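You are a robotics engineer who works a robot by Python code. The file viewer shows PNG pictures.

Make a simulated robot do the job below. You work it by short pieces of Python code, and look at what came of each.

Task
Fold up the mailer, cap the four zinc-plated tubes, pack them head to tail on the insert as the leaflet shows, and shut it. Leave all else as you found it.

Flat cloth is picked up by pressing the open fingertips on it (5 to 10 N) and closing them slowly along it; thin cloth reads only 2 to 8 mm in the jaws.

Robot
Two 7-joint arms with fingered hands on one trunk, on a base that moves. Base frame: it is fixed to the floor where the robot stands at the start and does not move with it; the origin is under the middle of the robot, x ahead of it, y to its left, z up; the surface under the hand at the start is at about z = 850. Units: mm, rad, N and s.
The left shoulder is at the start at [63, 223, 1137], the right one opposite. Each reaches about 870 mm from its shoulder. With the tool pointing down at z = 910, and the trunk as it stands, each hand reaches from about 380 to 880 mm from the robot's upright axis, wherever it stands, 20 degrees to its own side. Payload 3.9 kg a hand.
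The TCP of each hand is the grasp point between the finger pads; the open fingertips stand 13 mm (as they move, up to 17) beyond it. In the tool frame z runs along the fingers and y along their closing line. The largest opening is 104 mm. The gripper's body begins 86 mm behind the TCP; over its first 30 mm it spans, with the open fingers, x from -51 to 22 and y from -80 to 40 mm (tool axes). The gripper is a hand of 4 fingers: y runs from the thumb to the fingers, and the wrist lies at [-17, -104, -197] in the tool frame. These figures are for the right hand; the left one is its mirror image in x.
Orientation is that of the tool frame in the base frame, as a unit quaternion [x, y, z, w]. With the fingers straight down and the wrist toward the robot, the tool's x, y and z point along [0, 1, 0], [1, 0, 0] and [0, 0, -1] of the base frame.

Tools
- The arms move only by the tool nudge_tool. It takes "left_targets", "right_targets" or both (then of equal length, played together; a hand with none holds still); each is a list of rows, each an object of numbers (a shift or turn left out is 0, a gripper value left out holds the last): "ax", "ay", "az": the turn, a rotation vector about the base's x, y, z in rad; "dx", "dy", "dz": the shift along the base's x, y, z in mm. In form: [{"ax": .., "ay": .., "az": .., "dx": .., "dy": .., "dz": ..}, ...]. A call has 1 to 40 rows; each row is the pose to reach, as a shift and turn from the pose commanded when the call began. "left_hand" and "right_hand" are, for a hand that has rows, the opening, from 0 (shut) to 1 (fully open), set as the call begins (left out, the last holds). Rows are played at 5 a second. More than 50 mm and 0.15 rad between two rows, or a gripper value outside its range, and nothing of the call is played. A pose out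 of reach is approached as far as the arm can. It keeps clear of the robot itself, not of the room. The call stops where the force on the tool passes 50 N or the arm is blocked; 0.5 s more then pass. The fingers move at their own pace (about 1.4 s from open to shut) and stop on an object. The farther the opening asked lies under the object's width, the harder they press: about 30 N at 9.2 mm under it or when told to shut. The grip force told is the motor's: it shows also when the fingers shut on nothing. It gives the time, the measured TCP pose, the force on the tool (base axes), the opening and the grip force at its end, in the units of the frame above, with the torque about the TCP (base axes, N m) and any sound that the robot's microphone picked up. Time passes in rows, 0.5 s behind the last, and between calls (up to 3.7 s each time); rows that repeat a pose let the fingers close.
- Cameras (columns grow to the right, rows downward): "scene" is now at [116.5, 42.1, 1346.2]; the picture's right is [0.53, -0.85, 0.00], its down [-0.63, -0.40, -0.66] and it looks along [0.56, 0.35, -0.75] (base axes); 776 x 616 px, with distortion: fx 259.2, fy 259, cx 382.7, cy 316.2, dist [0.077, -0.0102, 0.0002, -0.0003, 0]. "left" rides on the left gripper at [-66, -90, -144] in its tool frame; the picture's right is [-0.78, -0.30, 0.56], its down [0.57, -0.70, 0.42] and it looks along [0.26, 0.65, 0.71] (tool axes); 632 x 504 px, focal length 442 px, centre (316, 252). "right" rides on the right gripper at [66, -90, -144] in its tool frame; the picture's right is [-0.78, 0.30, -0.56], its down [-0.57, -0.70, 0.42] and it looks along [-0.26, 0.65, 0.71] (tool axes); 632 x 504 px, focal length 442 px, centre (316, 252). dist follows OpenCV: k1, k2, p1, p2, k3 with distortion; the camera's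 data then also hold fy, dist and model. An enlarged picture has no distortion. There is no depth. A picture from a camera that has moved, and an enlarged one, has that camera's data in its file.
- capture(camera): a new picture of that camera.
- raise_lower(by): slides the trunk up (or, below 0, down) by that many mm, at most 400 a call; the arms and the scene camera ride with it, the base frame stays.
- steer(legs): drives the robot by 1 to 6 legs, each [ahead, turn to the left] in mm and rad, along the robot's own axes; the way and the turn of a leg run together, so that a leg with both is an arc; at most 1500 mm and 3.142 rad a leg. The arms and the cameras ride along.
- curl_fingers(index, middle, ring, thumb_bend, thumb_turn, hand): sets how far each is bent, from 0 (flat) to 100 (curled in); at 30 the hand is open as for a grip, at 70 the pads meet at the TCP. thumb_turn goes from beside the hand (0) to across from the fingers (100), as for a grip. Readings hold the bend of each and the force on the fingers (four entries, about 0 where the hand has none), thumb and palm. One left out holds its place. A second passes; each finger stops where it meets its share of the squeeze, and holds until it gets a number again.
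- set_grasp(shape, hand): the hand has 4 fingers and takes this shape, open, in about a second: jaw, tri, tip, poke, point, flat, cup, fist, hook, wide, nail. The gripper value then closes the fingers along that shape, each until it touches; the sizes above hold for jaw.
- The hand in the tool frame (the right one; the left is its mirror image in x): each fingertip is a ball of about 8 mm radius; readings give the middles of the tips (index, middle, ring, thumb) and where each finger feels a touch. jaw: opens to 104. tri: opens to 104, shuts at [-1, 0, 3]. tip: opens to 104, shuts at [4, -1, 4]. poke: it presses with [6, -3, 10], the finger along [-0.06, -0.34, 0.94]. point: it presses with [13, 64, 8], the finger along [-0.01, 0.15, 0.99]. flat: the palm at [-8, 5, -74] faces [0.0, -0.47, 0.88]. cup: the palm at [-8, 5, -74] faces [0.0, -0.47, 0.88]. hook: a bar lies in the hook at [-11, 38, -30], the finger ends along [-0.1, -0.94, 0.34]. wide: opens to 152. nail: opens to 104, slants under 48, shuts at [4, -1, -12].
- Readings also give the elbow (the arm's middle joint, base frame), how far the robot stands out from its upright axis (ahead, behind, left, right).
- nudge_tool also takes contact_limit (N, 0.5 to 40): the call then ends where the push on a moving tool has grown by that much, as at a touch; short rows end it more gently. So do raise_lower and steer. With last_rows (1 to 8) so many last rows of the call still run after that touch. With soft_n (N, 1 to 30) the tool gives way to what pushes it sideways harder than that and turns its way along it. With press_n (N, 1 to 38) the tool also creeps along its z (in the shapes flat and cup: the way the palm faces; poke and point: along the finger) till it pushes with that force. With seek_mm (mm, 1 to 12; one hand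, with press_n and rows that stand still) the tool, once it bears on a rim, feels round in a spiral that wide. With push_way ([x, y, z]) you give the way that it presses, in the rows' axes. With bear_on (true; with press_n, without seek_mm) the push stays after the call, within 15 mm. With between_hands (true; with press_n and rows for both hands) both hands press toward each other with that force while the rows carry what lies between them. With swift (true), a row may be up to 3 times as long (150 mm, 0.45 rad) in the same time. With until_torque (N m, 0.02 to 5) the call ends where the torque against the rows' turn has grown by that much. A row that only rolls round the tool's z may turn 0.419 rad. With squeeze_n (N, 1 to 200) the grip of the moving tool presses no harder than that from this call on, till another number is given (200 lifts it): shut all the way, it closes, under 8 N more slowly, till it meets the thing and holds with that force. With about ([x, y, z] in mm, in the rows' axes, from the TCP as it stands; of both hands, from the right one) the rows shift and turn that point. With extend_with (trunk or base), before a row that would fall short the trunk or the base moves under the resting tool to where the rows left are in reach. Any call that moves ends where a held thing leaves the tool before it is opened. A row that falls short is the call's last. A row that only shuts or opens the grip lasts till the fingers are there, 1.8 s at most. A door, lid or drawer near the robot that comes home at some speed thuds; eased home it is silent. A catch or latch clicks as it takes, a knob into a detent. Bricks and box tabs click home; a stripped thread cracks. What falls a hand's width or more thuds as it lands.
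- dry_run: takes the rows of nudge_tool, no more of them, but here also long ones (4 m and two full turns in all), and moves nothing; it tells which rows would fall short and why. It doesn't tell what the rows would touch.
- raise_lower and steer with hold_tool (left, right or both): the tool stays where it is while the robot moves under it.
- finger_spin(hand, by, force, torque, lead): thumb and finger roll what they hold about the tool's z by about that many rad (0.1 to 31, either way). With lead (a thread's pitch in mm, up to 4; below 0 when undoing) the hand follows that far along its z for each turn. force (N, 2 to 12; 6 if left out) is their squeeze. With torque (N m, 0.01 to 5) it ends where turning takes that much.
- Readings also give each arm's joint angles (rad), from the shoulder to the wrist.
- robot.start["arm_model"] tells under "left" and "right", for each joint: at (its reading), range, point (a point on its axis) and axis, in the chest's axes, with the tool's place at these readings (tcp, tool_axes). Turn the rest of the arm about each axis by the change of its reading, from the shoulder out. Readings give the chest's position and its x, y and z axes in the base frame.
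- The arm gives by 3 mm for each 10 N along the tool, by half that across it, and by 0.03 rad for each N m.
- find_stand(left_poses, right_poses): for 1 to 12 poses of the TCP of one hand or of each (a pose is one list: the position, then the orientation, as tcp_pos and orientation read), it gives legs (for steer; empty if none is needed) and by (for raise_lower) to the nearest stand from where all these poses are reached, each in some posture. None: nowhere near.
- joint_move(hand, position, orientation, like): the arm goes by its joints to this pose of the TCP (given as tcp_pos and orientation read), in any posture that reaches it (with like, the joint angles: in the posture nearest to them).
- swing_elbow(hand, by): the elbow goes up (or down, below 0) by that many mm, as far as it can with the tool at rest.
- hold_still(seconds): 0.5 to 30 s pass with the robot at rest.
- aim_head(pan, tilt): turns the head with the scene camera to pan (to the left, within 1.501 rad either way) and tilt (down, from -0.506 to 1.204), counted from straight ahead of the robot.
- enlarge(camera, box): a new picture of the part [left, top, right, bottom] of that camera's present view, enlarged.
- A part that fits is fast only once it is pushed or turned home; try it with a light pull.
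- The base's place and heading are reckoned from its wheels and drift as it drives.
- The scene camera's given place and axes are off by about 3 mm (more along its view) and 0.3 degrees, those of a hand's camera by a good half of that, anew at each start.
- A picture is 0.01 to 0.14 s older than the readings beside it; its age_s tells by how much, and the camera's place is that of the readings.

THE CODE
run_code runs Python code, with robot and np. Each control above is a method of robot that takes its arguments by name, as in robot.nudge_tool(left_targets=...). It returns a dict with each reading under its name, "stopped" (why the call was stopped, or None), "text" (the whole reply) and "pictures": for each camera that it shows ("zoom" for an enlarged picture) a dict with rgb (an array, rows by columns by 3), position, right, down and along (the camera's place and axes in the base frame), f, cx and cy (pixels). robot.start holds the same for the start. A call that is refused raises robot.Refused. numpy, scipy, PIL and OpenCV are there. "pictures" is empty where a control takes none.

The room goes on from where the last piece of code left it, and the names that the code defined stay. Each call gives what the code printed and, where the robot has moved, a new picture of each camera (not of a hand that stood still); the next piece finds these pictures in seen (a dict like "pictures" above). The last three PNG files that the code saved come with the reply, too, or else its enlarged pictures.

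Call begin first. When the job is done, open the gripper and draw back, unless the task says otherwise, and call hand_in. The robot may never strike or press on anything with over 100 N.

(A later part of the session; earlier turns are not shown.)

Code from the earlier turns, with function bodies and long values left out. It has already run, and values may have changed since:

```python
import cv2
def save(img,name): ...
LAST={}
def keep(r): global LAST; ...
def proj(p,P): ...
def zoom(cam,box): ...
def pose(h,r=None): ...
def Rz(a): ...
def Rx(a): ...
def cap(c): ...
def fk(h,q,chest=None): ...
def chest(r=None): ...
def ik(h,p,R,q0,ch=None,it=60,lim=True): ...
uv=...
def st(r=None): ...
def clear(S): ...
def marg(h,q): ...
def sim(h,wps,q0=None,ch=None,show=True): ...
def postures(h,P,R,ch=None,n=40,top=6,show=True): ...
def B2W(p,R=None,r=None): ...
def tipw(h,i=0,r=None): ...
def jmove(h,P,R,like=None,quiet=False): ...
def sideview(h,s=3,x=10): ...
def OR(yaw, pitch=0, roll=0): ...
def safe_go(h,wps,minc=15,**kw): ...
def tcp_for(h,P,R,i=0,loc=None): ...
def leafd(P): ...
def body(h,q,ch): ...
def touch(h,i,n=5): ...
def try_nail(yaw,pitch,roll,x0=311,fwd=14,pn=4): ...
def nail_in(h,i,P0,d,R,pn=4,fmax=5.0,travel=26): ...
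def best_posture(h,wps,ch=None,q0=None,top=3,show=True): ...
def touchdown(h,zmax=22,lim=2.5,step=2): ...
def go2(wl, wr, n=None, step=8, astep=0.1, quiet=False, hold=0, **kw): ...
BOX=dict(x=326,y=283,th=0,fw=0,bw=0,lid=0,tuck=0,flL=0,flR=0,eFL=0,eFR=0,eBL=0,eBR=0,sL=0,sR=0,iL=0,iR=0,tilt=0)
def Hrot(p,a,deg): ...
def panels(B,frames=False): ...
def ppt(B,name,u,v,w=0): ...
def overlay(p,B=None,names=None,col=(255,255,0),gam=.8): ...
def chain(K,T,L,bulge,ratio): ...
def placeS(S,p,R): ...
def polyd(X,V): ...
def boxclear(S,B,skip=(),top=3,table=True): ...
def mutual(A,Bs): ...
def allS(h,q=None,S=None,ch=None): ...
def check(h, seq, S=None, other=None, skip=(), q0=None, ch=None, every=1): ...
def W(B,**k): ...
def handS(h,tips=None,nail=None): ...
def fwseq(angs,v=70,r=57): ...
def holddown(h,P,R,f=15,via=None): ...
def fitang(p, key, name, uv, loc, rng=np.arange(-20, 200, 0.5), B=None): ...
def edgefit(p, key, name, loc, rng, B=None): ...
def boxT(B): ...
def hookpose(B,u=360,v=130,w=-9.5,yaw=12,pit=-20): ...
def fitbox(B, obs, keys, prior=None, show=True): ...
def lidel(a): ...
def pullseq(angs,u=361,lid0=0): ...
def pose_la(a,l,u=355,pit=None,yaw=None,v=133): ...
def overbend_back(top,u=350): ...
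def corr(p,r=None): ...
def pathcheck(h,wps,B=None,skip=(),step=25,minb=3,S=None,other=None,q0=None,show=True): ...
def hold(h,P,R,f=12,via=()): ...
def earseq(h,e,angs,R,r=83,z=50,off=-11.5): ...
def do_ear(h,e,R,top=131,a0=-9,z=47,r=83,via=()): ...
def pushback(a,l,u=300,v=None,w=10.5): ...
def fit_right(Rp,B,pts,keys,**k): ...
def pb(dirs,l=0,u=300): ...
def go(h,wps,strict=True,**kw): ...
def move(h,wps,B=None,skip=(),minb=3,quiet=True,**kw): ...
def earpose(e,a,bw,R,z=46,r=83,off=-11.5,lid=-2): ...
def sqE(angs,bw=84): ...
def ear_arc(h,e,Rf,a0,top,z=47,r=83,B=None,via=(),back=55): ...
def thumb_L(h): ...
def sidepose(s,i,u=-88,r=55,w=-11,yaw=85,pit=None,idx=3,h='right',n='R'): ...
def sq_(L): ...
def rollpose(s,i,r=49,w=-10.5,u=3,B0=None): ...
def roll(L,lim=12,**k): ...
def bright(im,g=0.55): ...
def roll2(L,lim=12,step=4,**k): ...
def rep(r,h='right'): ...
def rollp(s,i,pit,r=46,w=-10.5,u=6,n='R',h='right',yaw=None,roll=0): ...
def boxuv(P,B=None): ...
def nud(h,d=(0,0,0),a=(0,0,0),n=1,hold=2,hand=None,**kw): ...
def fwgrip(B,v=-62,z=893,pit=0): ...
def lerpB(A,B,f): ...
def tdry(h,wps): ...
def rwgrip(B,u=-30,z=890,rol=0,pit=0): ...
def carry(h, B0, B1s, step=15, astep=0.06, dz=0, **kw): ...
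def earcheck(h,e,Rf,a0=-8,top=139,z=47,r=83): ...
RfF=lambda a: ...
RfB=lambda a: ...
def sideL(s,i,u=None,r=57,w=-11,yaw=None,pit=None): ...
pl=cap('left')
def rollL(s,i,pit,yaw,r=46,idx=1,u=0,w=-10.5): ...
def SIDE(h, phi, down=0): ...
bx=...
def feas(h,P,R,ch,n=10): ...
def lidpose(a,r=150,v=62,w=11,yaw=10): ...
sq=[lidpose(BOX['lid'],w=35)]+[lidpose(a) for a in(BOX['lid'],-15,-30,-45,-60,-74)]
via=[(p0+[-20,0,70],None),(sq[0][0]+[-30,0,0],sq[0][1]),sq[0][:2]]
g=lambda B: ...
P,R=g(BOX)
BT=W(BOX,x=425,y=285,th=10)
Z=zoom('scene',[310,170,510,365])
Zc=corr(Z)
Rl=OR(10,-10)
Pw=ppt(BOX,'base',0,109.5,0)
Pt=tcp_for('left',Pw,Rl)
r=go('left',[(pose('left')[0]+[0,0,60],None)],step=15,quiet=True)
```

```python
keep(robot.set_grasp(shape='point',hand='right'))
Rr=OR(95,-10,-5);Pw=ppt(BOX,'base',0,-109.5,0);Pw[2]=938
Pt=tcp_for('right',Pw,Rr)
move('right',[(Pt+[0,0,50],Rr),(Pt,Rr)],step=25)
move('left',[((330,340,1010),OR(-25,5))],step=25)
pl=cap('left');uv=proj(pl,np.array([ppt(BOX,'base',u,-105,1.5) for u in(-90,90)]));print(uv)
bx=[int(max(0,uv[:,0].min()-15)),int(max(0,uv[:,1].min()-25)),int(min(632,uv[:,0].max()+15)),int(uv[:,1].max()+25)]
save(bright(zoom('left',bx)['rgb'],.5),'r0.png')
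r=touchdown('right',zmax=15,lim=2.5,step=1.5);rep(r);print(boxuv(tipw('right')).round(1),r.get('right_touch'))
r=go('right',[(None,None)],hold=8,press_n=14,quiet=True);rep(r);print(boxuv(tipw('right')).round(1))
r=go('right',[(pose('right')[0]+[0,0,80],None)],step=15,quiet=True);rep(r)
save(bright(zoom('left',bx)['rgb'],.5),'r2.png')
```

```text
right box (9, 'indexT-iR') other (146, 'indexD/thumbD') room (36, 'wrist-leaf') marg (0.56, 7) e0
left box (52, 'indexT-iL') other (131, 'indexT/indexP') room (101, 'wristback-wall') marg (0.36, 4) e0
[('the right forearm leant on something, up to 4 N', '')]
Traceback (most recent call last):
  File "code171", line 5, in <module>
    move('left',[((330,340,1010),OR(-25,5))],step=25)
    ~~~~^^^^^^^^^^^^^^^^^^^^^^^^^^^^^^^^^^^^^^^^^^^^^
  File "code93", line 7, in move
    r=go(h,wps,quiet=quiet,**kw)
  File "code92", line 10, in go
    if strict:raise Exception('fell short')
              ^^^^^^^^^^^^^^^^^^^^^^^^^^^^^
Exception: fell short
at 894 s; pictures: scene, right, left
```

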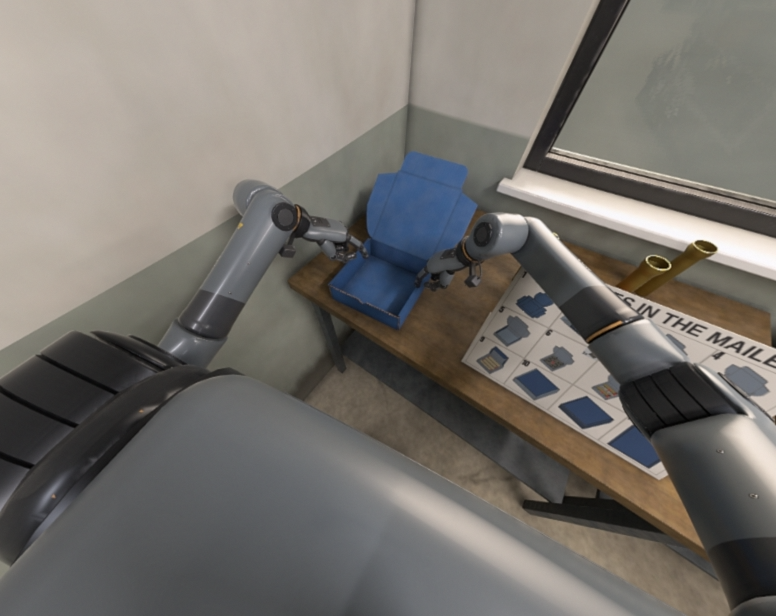

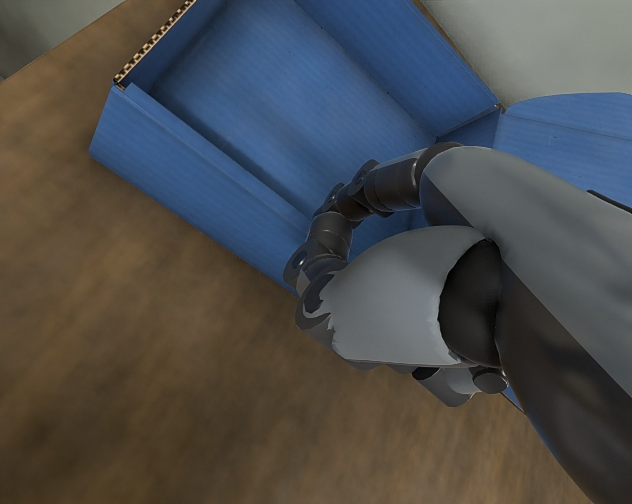

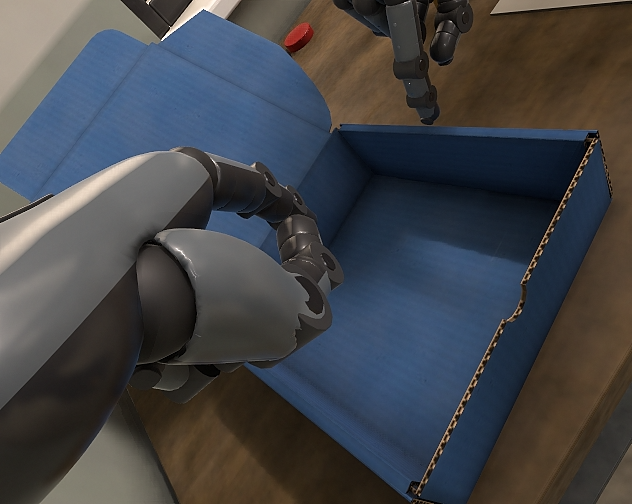

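```python
print(LAST['text'][-1300:]);st()
ch=chest();q=LAST['right_joint angles'];print(clear(body('right',q,ch)),[(n,p.round(),round(leafd(p)-r)) for n,p,r in body('right',q,ch)])
save(bright(zoom('scene',[440,180,700,390])['rgb'],.8),'z.png')
```

```text
g: 95.7
left_grasp_force: 0.1
left_shape: point
left_bend: [30.0, 100.0, 100.0, 100.0, 88.0]
left_finger forces: [0.0, 0.1, 0.0, 0.0, 0.1, 0.0]
left_fingertips: [[-13.4, 62.1, -0.1], [11.2, -6.5, -56.6], [30.3, -10.4, -60.7], [-18.2, 30.2, -25.5]]
left_joint angles: [-0.065, 0.642, 0.194, 2.152, 1.049, -1.396, -0.389]
left_elbow: [-89.1, 324.3, 1067.2]
right_tcp_pos: [460.6, 111.6, 949.1]
right_orientation: [-0.043, 0.994, -0.085, 0.048]
right_ft_force: [0.7, -0.7, -0.1]
right_torque: [-0.01, -0.02, -0.01]
right_opening: 0.1
right_grasp_force: 0.1
right_shape: point
right_bend: [29.0, 100.0, 100.0, 100.0, 86.0]
right_finger forces: [0.0, 0.0, 0.1, 0.1, 0.0, 0.0]
right_fingertips: [[13.2, 63.3, -0.5], [-11.1, -6.5, -56.1], [-29.9, -10.2, -60.4], [19.0, 30.2, -26.3]]
right_joint angles: [0.984, 0.353, -0.878, 1.096, -1.93, 1.157, 2.379]
right_elbow: [304.4, -261.9, 1163.7]
left joints allow a turn about the tool's z of: [3.142, -2.269]
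the right forearm leant on something, up to 4 N
trunk travel left (down, up): [-749.0, 191.0]
robot x, y, heading: [-80.4, -83.9, 0.215]
stands out: [651.0, 235.0, 474.0, 335.0]
chest position: [-81.5, -83.7, 1295.9]
chest axes: [[0.9766, 0.2151, 0.0003], [-0.2151, 0.9766, -0.0004], [-0.0004, 0.0003, 1.0]]
head pan, tilt: [0.452, 1.0]
stops so far: 2
base [-80.4, -83.9, 0.215] chest [-81.5, -83.7, 1295.9] out [651.0, 235.0, 474.0, 335.0] elb [-89.1, 324.3, 1067.2] [304.4, -261.9, 1163.7] 
 qL [-0.065, 0.642, 0.194, 2.152, 1.049, -1.396, -0.389] 
 qR [0.984, 0.353, -0.878, 1.096, -1.93, 1.157, 2.379]
(35, 'wrist-leaf') [('elbow', array([ 305., -261., 1164.]), 141), ('fore', array([ 337., -200., 1164.]), 122), ('fore', array([ 369., -140., 1163.]), 104), ('fore', array([ 402.,  -80., 1163.]), 78), ('fore', array([ 434.,  -19., 1162.]), 49), ('upper', array([ 215., -272., 1212.]), 253), ('wrist', array([ 466.,   41., 1162.]), 35), ('wristback', array([ 464.,   16., 1210.]), 67), ('flange', array([ 469.,   73., 1099.]), 53), ('cam', array([ 388.,   39., 1100.]), 87), ('palm', array([ 465.,  113., 1051.]), 85)]
at 894 s; pictures: z.png
```

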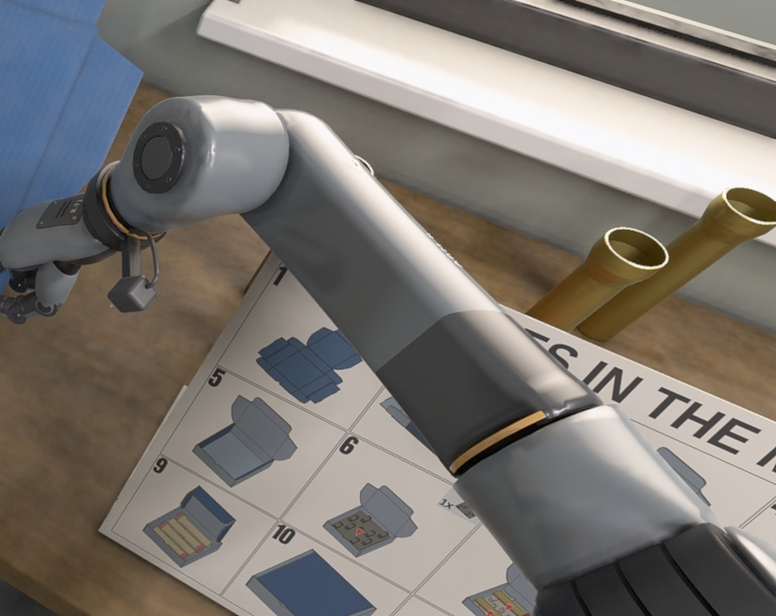

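```python
r=go('right',[(pose('right')[0]+[-55,15,35],None)],step=15,quiet=True,strict=False);rep(r)
ch=chest()
sc=corr(cap('scene'));im=bright(sc['rgb'],.8).copy()
for h in('right','left'):
    tcp,T,pts,axs=fk(h,LAST[h+'_joint angles'],ch);print(h,[p.round() for p in pts],axs[5].round(2),axs[4].round(2))
    for s,col in((1,(255,0,0)),(-1,(0,255,0))):
        for d in(0,-60,-120,-180):
            P=pts[5]+s*axs[5]*55+axs[4]*d*(1 if axs[4]@(pts[5]-pts[3])>0 else -1);uv=proj(sc,P);cv2.circle(im,(int(uv[0]),int(uv[1])),3,col,-1)
    for P in pts:
        uv=proj(sc,P)
        if abs(uv).max()<2000:cv2.circle(im,(int(uv[0]),int(uv[1])),3,(255,255,0),-1)
save(cv2.resize(im[130:520,140:776],None,fx=1.6,fy=1.6),'a.png')
```

```text
None [406.6, 125.8, 984.9] F [0.2, -0.7, 0.6] op 0.1 0.0 [0.0, 0.1, 0.0, 0.0, 0.1, 0.0] []
right [array([  20., -219., 1296.]), array([  51., -280., 1305.]), array([ 127., -286., 1262.]), array([ 308., -269., 1168.]), array([ 375., -178., 1163.]), array([ 411.,   56., 1197.]), array([ 413.,   82., 1148.])] [-0.91  0.38  0.16] [0.4  0.91 0.1 ]
left [array([ -46.,   81., 1296.]), array([ -62.,  149., 1296.]), array([ -78.,  198., 1227.]), array([ -88.,  326., 1067.]), array([  17.,  347., 1101.]), array([ 229.,  407., 1196.]), array([ 262.,  391., 1155.])] [-0.14 -0.96  0.26] [-0.88 -0.01 -0.48]
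at 896 s; pictures: scene, right, a.png
```

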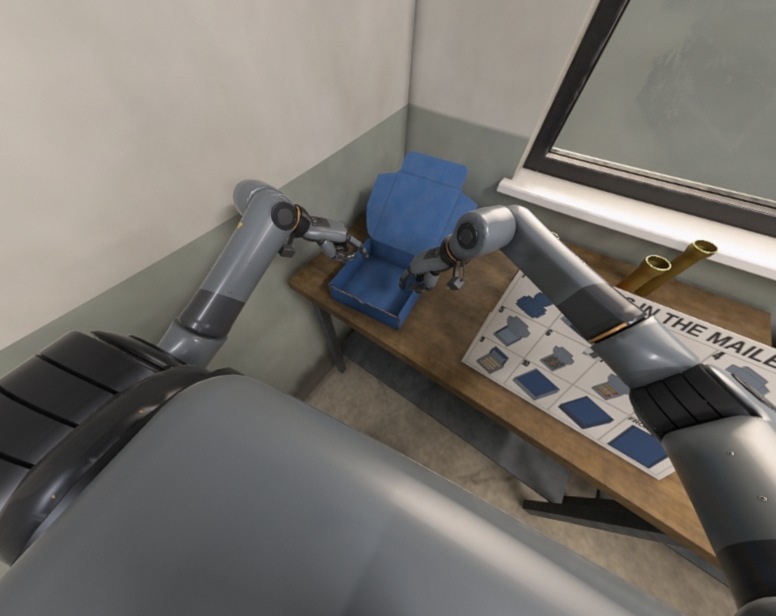

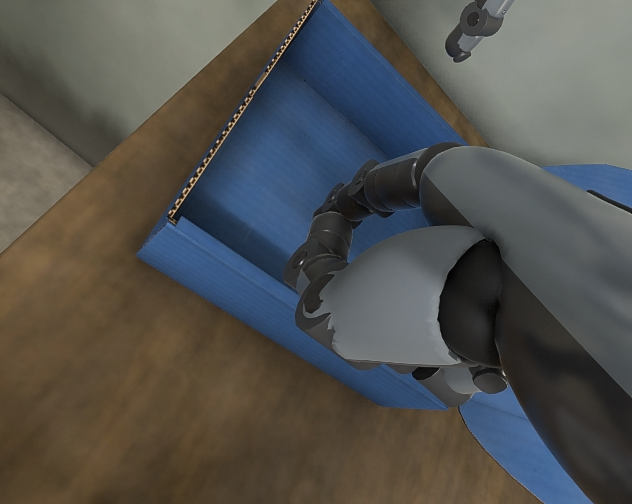

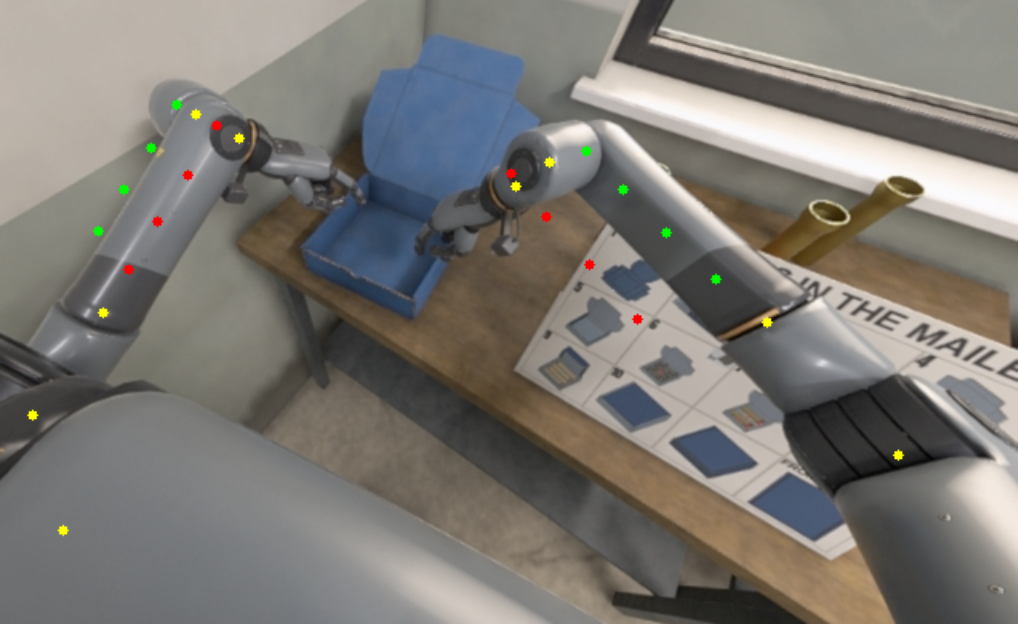

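```python
def body(h,q,ch):
    tcp,T,pts,axs=fk(h,q,ch);m=1 if h=='right' else -1
    S=[('elbow',pts[3],72)]
    a=axs[4]*np.sign(axs[4]@(pts[5]-pts[4]));L=a@(pts[5]-pts[4]);E=pts[4]+a*L
    S.append(('fore',(pts[3]+pts[4])/2,58))
    for f,rr in((0,52),(.2,50),(.4,47),(.6,45),(.8,43),(1,42)):S.append(('fore',pts[4]+a*L*f,rr))
    S.append(('upper',(pts[2]+pts[3])/2,62))
    hd=T@np.array([0,.6,.8])
    S+=[('wrist',pts[5],50),('wrist',(pts[5]+E)/2,48),('wristback',pts[5]-hd*55,45),('flange',pts[5]+hd*70,38),('cam',tcp+T@np.array([66*m,-90,-144]),26),('palm',tcp+T@np.array([-13*m,-15,-100]),42)]
    return S
print('at the touch:',clear(body('right',[0.984,0.353,-0.878,1.096,-1.93,1.157,2.379],chest())),'now',clear(body('right',LAST['right_joint angles'],chest())))
pl=cap('left');uv=proj(pl,np.array([ppt(BOX,'base',u,-105,1.5) for u in(-90,90)]));print(uv)
bx=[int(max(0,uv[:,0].min()-15)),int(max(0,uv[:,1].min()-25)),int(min(632,uv[:,0].max()+15)),int(uv[:,1].max()+25)]
save(bright(zoom('left',bx)['rgb'],.5),'r0.png')
```

```text
at the touch: (-3, 'fore-leaf') now (50, 'fore-leaf')
[[576.36937275 202.65681446]
 [382.37001544 180.217769  ]]
at 896 s; pictures: r0.png
```

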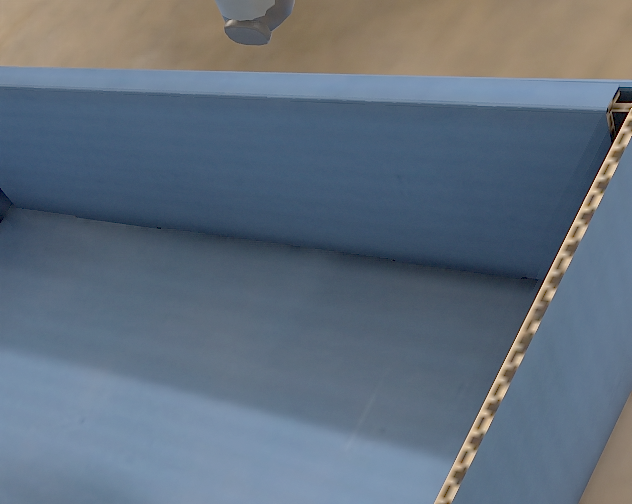

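```python
keep(robot.set_grasp(shape='jaw',hand='right'));keep(robot.set_grasp(shape='jaw',hand='left'))
r=keep(robot.raise_lower(by=130));print(r['stopped']);st()
def rel(x,y,z,yaw=0,pit=0,rol=0):
    c=chest()[0];hd=np.degrees(LAST['robot x, y, heading'][2]);P=Rz(hd).apply([x,y,0])+[c[0],c[1],0];P[2]=z
    return P,OR(yaw+hd,pit,rol)
PR,RR_=rel(400,-170,1190,35,10);PL,RL_=rel(400,170,1190,-35,10)
o=postures('right',PR,RR_,top=5)
qL=np.array(LAST['left_joint angles']);pathcheck('left',[(PL,RL_)]);sim('left',[(PL,RL_)])
sim('right',[(PR,RR_)]);print(tdry('right',[(PR,RR_)])[:200])
```

```text
None
base [-80.4, -84.0, 0.215] chest [-81.8, -83.7, 1425.2] out [608.0, 235.0, 472.0, 340.0] elb [-86.5, 326.4, 1193.8] [307.6, -268.1, 1293.0] 
 qL [-0.061, 0.635, 0.195, 2.143, 1.052, -1.403, -0.401] 
 qR [0.981, 0.379, -0.892, 1.323, -1.99, 1.227, 2.588]
(0.1, 4) (211, 'palm-leaf') [ 0.17  1.92 -0.4   2.42 -1.85  0.37 -2.7 ] [ 122. -548. 1519.]
(0.09, 4) (211, 'palm-leaf') [-0.31  2.33  0.14  2.42 -2.26  0.16 -1.94] [ 141. -479. 1614.]
(0.04, 4) (211, 'palm-leaf') [-0.31  2.42  0.19  2.47 -2.58  0.18 -1.52] [ 143. -458. 1632.]
(0.03, 7) (211, 'palm-leaf') [-0.27  1.46  0.09  2.39 -1.89  0.72 -2.97] [  90. -570. 1393.]
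(0.01, 4) (211, 'palm-leaf') [-0.28  2.22 -0.27  2.5  -0.42 -0.2   2.15] [ 132. -510. 1583.]
left box (120, 'wristback-WALL') other (9, 'ringT/indexK') room (120, 'wristback-wall') marg (0.0, 2) e26
   [ 273.  168. 1190.] q [-0.03 -0.4  -0.03  2.51  0.12 -1.88 -0.67] elb [ -16.   43. 1159.] err 26 clear (123, 'wristback-wall') marg (0.0, 2)
   [ 345. -164. 1190.] q [-0.24  0.81  0.17  2.41 -2.07  1.2   3.  ] elb [  44. -502. 1230.] err 0 clear (135, 'palm-leaf') marg (0.0, 7)
every row is in reach
right fingertips at the last pose, as now bent (base frame): [[377.0, -114.0, 1198.0], [394.0, -129.0, 1197.0], [412.0, -146.0, 1201.0], [305.0, -207.0, 1179.0]]
at 903 s; pictures: scene, right, left
```

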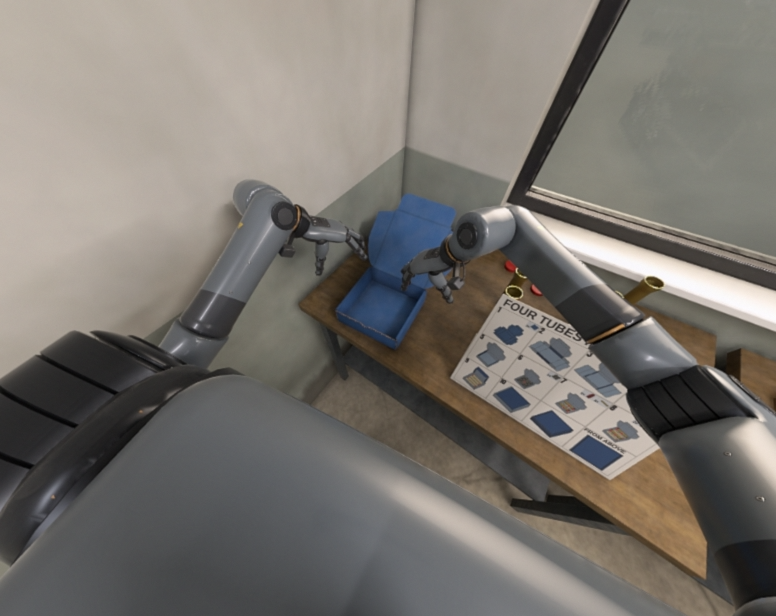

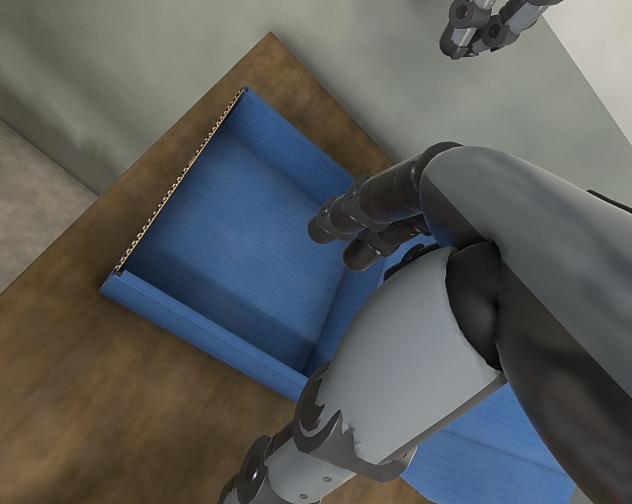

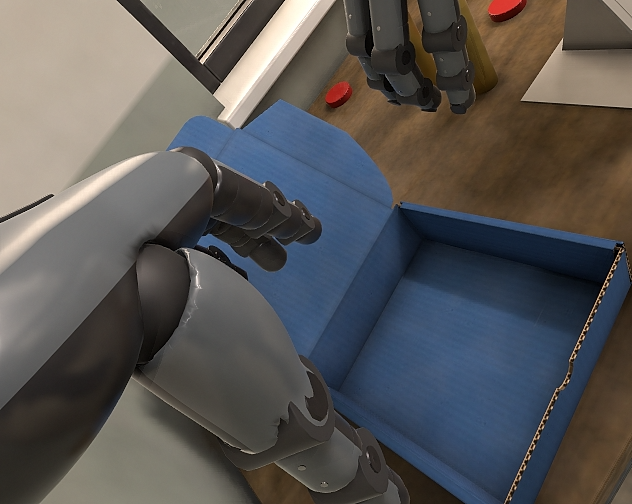

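```python
def jcheck(h,q1,q0=None,n=14,ch=None):
    ch=ch or chest();q0=np.array(LAST[h+'_joint angles'] if q0 is None else q0);q1=np.array(q1);S=handS(h);oth=allS('left' if h=='right' else 'right',ch=ch)
    wb=wm=wc=(999,'');zmin=1e9
    for f in np.linspace(0,1,n):
        q=q0+(q1-q0)*f;A=allS(h,q,S,ch);wb=min(wb,boxclear(A,BOX,(),1)[0]);wm=min(wm,mutual(A,oth));wc=min(wc,clear(A));zmin=min(zmin,min(p[2]-r for _,p,r in A[:45]))
    print(h,'joint path: box',wb,'other',wm,'room',wc,'zmin %.0f'%zmin);return min(wb[0],wm[0],wc[0])
move('right',[((420,30,1210),None)],step=35)
PR,RR_=rel(540,-220,1210,25,5)
q,e,_=ik('right',PR,RR_,[0.06,0.64,-0.2,2.1,-1.05,1.4,0.4],chest());print(q.round(2),e,marg('right',q))
if jcheck('right',q)>40: jmove('right',PR,RR_,like=q)
PL,RL_=rel(500,230,1190,-25,5)
move('left',[(PL,RL_)],step=35)
keep(robot.aim_head(pan=-0.7,tilt=0.75))
```

```text
right box (106, 'thumbT-LEAF') other (117, 'middleP/indexT') room (155, 'palm-leaf') marg (0.4, 7) e0
[ 0.24  0.67  0.12  1.96 -2.25  1.45  3.  ] 0.012709045811310552 (0.0, 7)
right joint path: box (94, 'indexT-LEAF') other (205, 'middleD/indexD') room (94, 'indexT-leaf') zmin 1144
t=909.6 stop=None
 right pos=[492.3, -183.9, 1210.2] q=[0.444, 0.895, 0.041, 0.018] F=[0.6, 0.4, 0.3] T=[0.01, 0.0, 0.01] open=94.6 g=0.1 ff=[0.0, 0.0, 0.0, 0.0, 0.1, 0.1]
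  stops so far: 2
base [-80.4, -83.9, 0.215] chest [-81.6, -83.4, 1425.1] out [621.0, 235.0, 472.0, 477.0] elb [-86.3, 323.6, 1196.5] [166.6, -441.2, 1217.5] 
 qL [-0.059, 0.637, 0.197, 2.147, 1.052, -1.407, -0.398] 
 qR [0.236, 0.684, 0.115, 1.962, -2.231, 1.435, 3.005]
left box (124, 'wristback-WALL') other (366, 'indexT/indexT') room (124, 'wristback-wall') marg (0.16, 4) e0
at 915 s; pictures: scene, right, left
```

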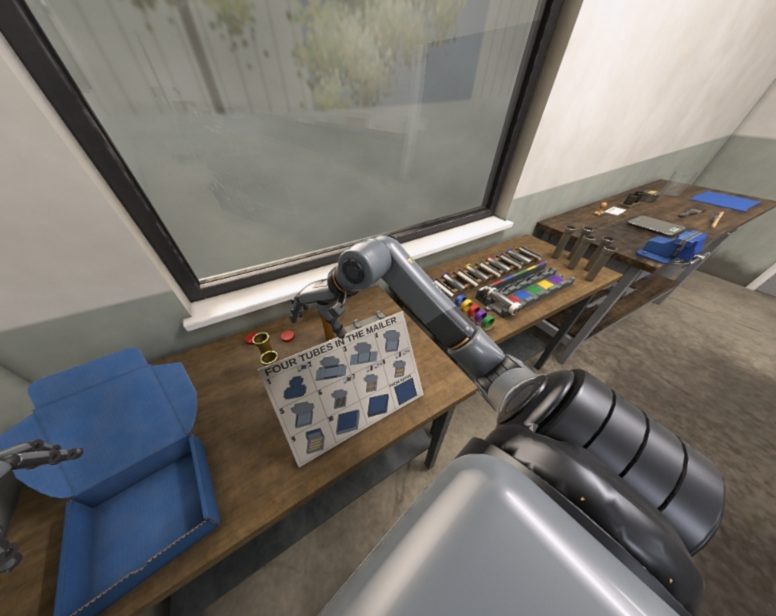

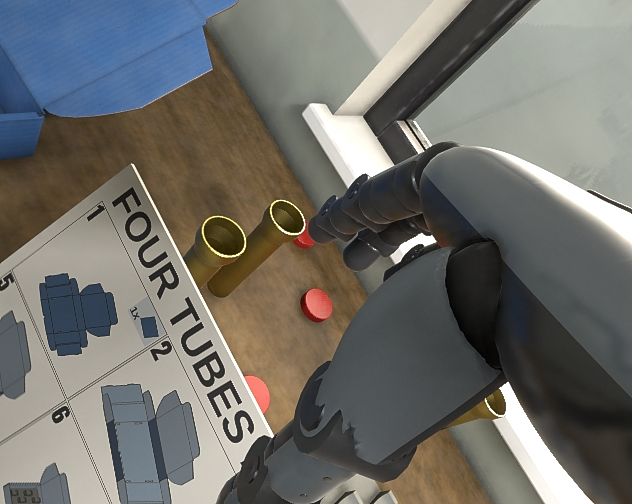

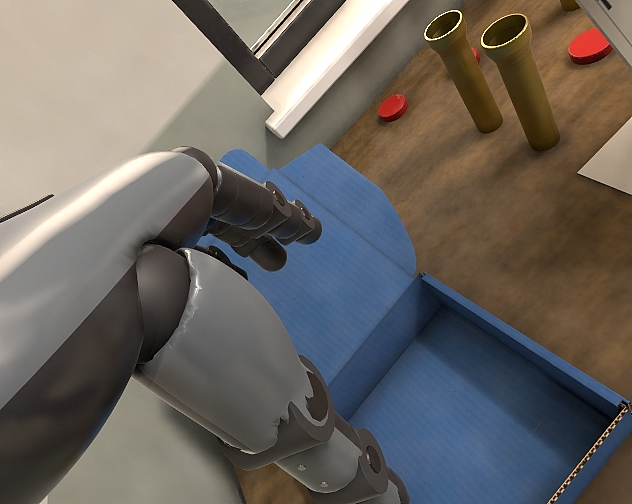

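```python
q0=np.array(LAST['right_joint angles']);qf=q0.copy();qf[4]+=np.pi;qf[5]*=-1;qf[6]-=np.pi
PR,RR_=rel(540,-220,1230,15,5)
q,e,_=ik('right',PR,RR_,qf,chest());print(q.round(2),e,marg('right',q))
if jcheck('right',q)>40:
    try: jmove('right',PR,RR_,like=q)
    except robot.Refused as ex: print(ex)
```

```text
[ 0.26  0.61 -0.14  2.27  0.57 -1.58  0.34] 0.09650294201967485 (0.24, 4)
right joint path: box (94, 'indexT-LEAF') other (289, 'indexT/indexK') room (94, 'indexT-leaf') zmin 1129
t=920.8 stop=None
 right pos=[493.5, -183.3, 1229.7] q=[0.519, 0.854, 0.037, 0.023] F=[0.0, 0.4, 0.4] T=[0.0, 0.02, -0.04] open=94.6 g=0.2 ff=[0.0, 0.0, 0.0, 0.1, 0.0, 0.1]
  stops so far: 2
base [-80.4, -83.9, 0.215] chest [-81.7, -83.7, 1425.0] out [618.0, 235.0, 455.0, 529.0] elb [-50.8, 313.1, 1184.1] [178.0, -487.7, 1266.6] 
 qL [0.056, 0.585, -0.066, 2.347, 0.667, -1.48, 0.11] 
 qR [0.269, 0.953, -0.25, 2.297, 0.738, -1.368, 0.564]
at 921 s; pictures: scene, right
```

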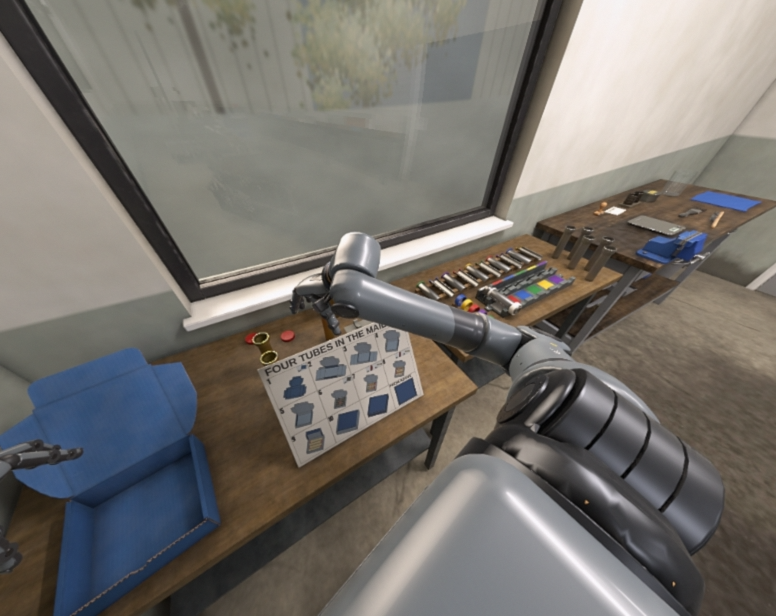

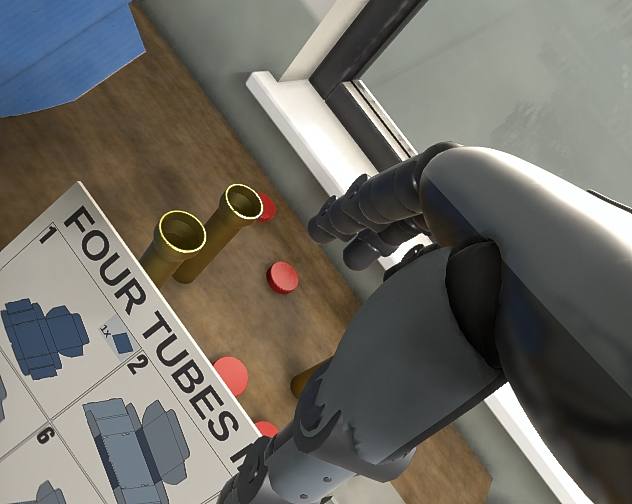

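```python
def wrap(a):return (a+np.pi)%(2*np.pi)-np.pi
def drive(legs):
    r=keep(robot.steer(legs=[[float(a),float(b)] for a,b in legs]))
    ex=[(k,r[k]) for k in r if 'leant' in k or 'heard' in k or 'bump' in k]
    print('drive',r['robot x, y, heading'],r['stopped'],ex)
    if r['stopped'] or ex:raise Exception('drive')
    return r
def goto(x,y,hd,appr=110,maxturn=50):
    # back off, cross at an angle, turn to hd and come in straight
    x0,y0,h0=LAST['robot x, y, heading'];hd=np.radians(hd)
    S=np.array([x-appr*np.cos(hd),y-appr*np.sin(hd)]);best=None
    for b in np.arange(0,600,10):
        A=np.array([x0-b*np.cos(h0),y0-b*np.sin(h0)]);d=S-A;L=np.linalg.norm(d);a=np.arctan2(d[1],d[0])
        for sg in(1,-1):
            aa=wrap(a if sg==1 else a+np.pi)
            lim=(-maxturn,maxturn if max(A[1],S[1])<-60 else 28)
            if A[0]<=-75 and lim[0]<=np.degrees(aa)<=lim[1]:
                c=b+L
                if best is None or c<best[0]:best=(c,b,aa,sg*L)
    _,b,aa,L=best
    legs=[(-b,0),(0,wrap(aa-h0)),(L,0),(0,wrap(hd-aa))];legs=[l for l in legs if abs(l[0])>1 or abs(l[1])>.004]
    print(np.round(legs,2).tolist());drive(legs)
    x0,y0,h0=LAST['robot x, y, heading'];drive([((x-x0)*np.cos(h0)+(y-y0)*np.sin(h0),0)])
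goto(10,-380,0)
keep(robot.aim_head(pan=0.0,tilt=0.75));st()
```

```text
[[-240.0, 0.0], [0.0, -1.07], [325.8, 0.0], [0.0, 0.85]]
drive [-104.9, -380.1, -0.002] None []
drive [8.4, -382.6, 0.002] None []
base [8.1, -382.6, 0.002] chest [6.9, -381.4, 1425.3] out [618.0, 243.0, 455.0, 529.0] elb [125.0, 1.1, 1183.4] [175.3, -832.9, 1269.8] 
 qL [0.056, 0.586, -0.068, 2.349, 0.661, -1.48, 0.115] 
 qR [0.269, 0.953, -0.248, 2.297, 0.74, -1.37, 0.564]
at 937 s; pictures: scene, right, left
```

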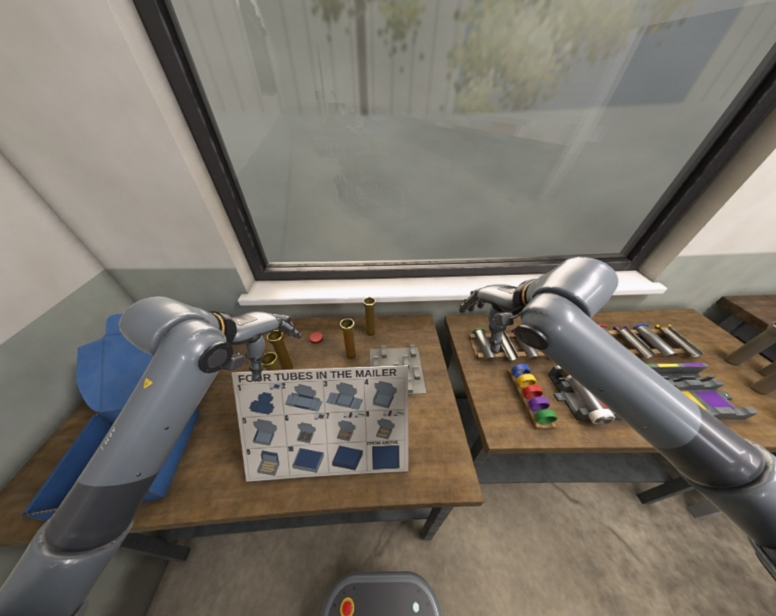

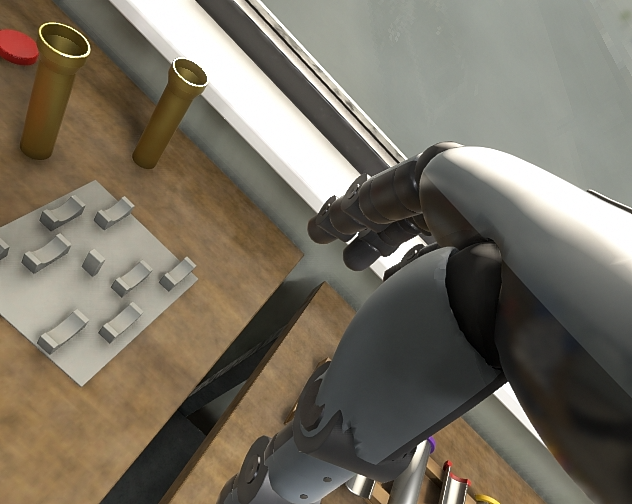

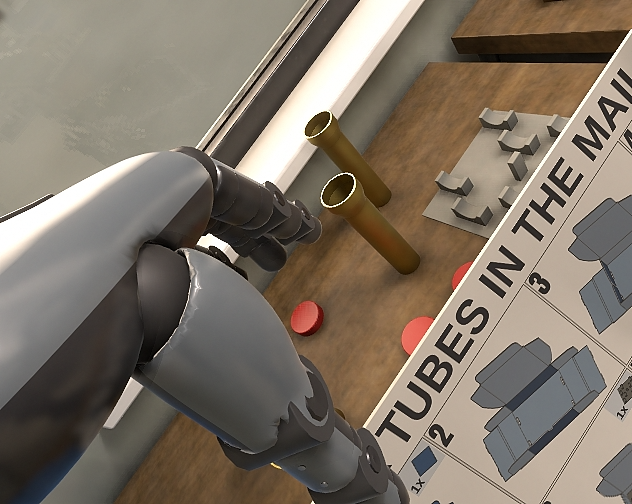

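```python
za=zoom('scene',[285,405,365,450]);zb=zoom('scene',[355,400,415,447]);zc=zoom('scene',[240,440,330,482])
a=np.vstack([cv2.resize(z['rgb'],(776,int(776*z['rgb'].shape[0]/z['rgb'].shape[1]))) for z in(za,zb)]);save(a,'a.png')
save(zc['rgb'],'b.png')
move('right',[((640,-620,1130),OR(25,0))],step=30)
pr=cap('right');pr1=pr
```

```text
right box (187, 'indexT-LEAF') other (358, 'cam/cam') room (203, 'cam-leaf') marg (0.29, 4) e0
at 946 s; pictures: scene, right, a.png, b.png
```

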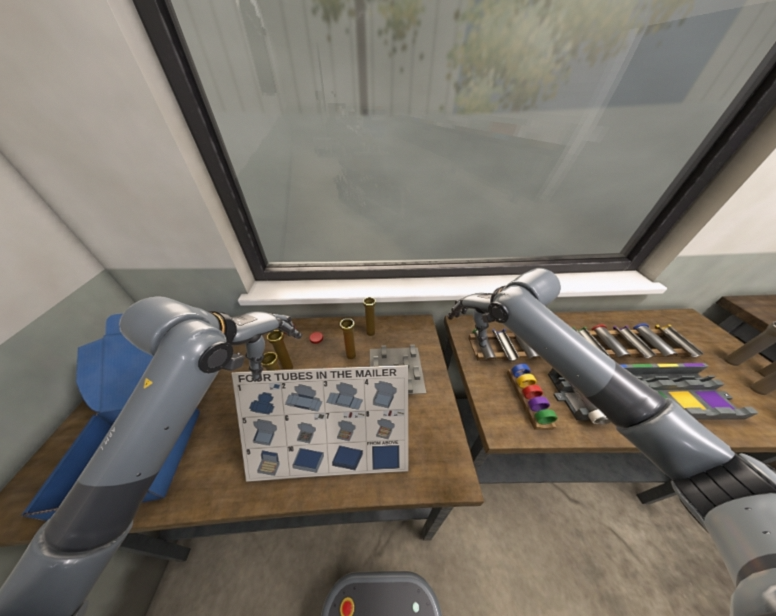

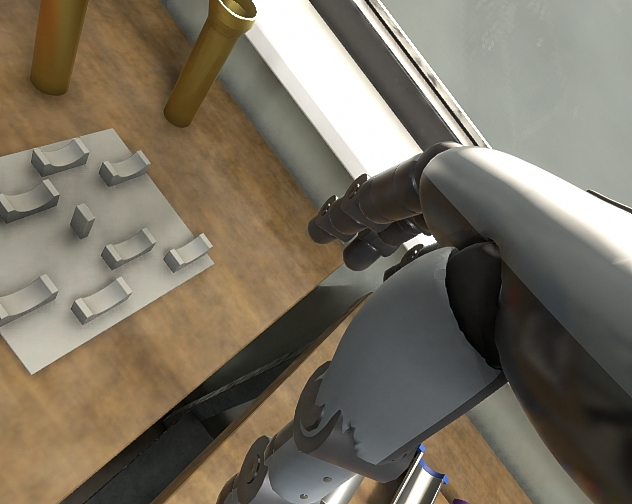

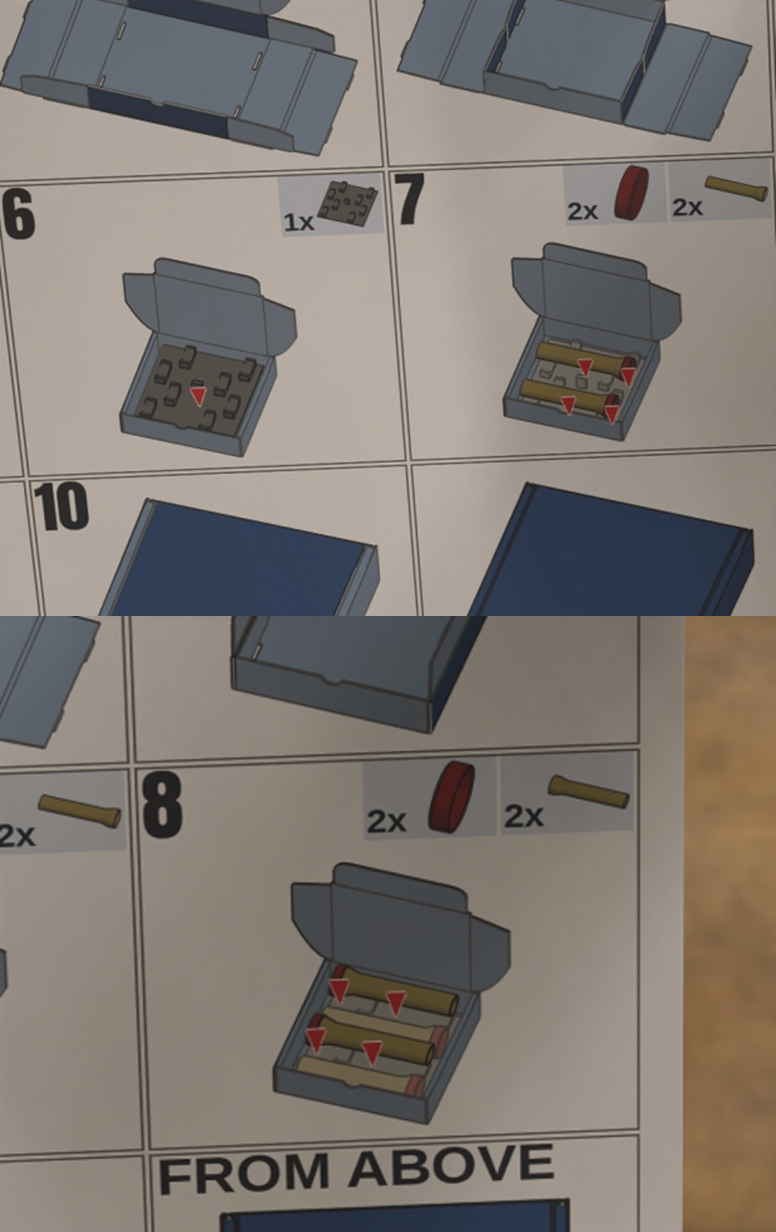

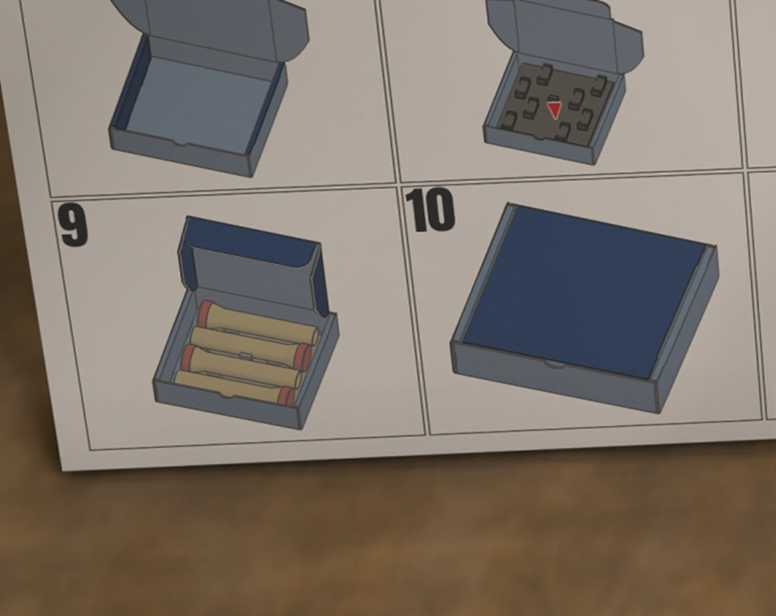

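```python
move('right',[((700,-540,1060),OR(15,-8))],step=30)
pa=cap('right');za=zoom('right',[0,20,330,330]);save(za['rgb'],'a.png')
move('right',[((790,-500,1080),OR(70,-5))],step=30)
pb=cap('right');zb=zoom('right',[0,20,330,330]);save(zb['rgb'],'b.png')
print(za['rgb'].shape,pa['position'],pb['position'])
```

```text
right box (124, 'cam-LEAF') other (281, 'cam/indexT') room (122, 'cam-leaf') marg (0.81, 4) e0
right box (130, 'cam-LEAF') other (286, 'cam/indexT') room (128, 'cam-leaf') marg (0.2, 4) e60
Traceback (most recent call last):
  File "code180", line 3, in <module>
    move('right',[((790,-500,1080),OR(70,-5))],step=30)
    ~~~~^^^^^^^^^^^^^^^^^^^^^^^^^^^^^^^^^^^^^^^^^^^^^^^
  File "code93", line 4, in move
    if not c['ok']:raise Exception('path not clear')
                   ^^^^^^^^^^^^^^^^^^^^^^^^^^^^^^^^^
Exception: path not clear
at 952 s; pictures: scene, right, a.png
```

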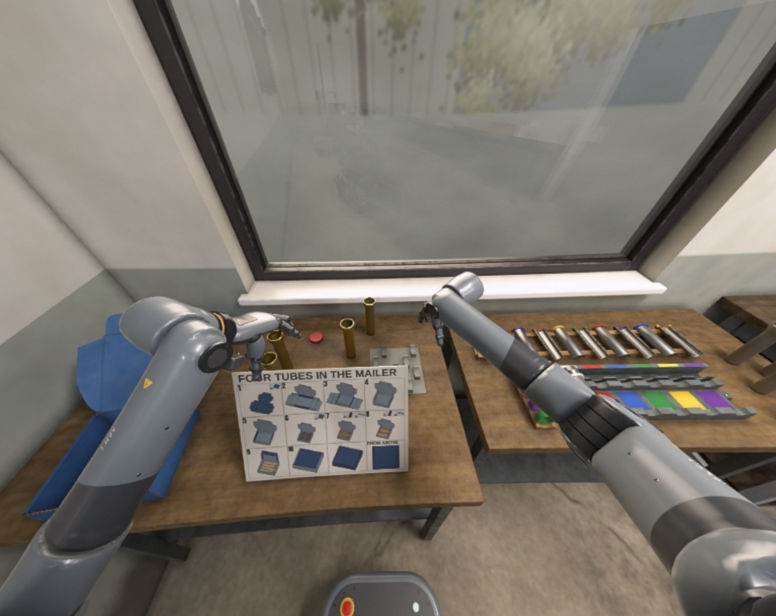

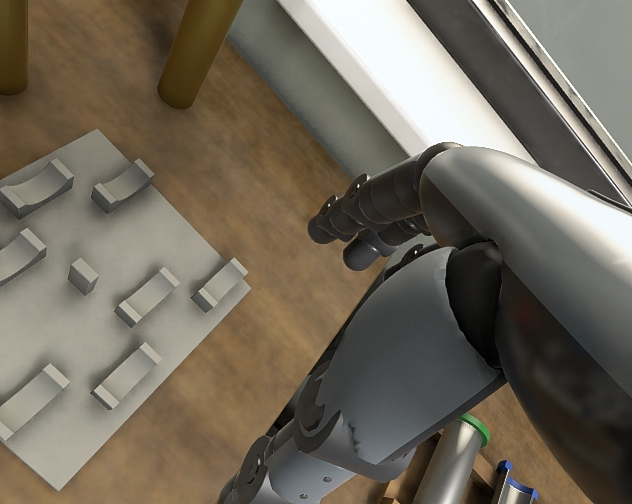

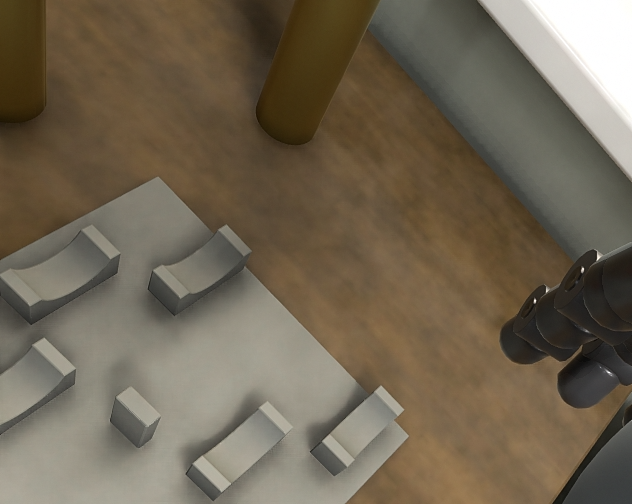

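```python
za=zoom('right',[0,120,260,500]);pa=cap('right');save(pa['rgb'],'a.png')
move('right',[((660,-520,1040),OR(55,-12))],step=30)
pb=cap('right')
def crop(p,box,k=3):
    im=p['rgb'][box[1]:box[3],box[0]:box[2]];q=dict(p,rgb=cv2.resize(im,None,fx=k,fy=k,interpolation=cv2.INTER_CUBIC),f=p['f']*k,cx=(p['cx']-box[0]+.5)*k-.5,cy=(p['cy']-box[1]+.5)*k-.5)
    if 'fy' in q:q['fy']=p['fy']*k
    return q
ca=crop(pa,[0,120,260,500]);save(ca['rgb'],'a.png')
```

```text
right box (111, 'cam-LEAF') other (284, 'cam/indexT') room (109, 'cam-leaf') marg (0.82, 6) e0
at 959 s; pictures: scene, right, a.png
```

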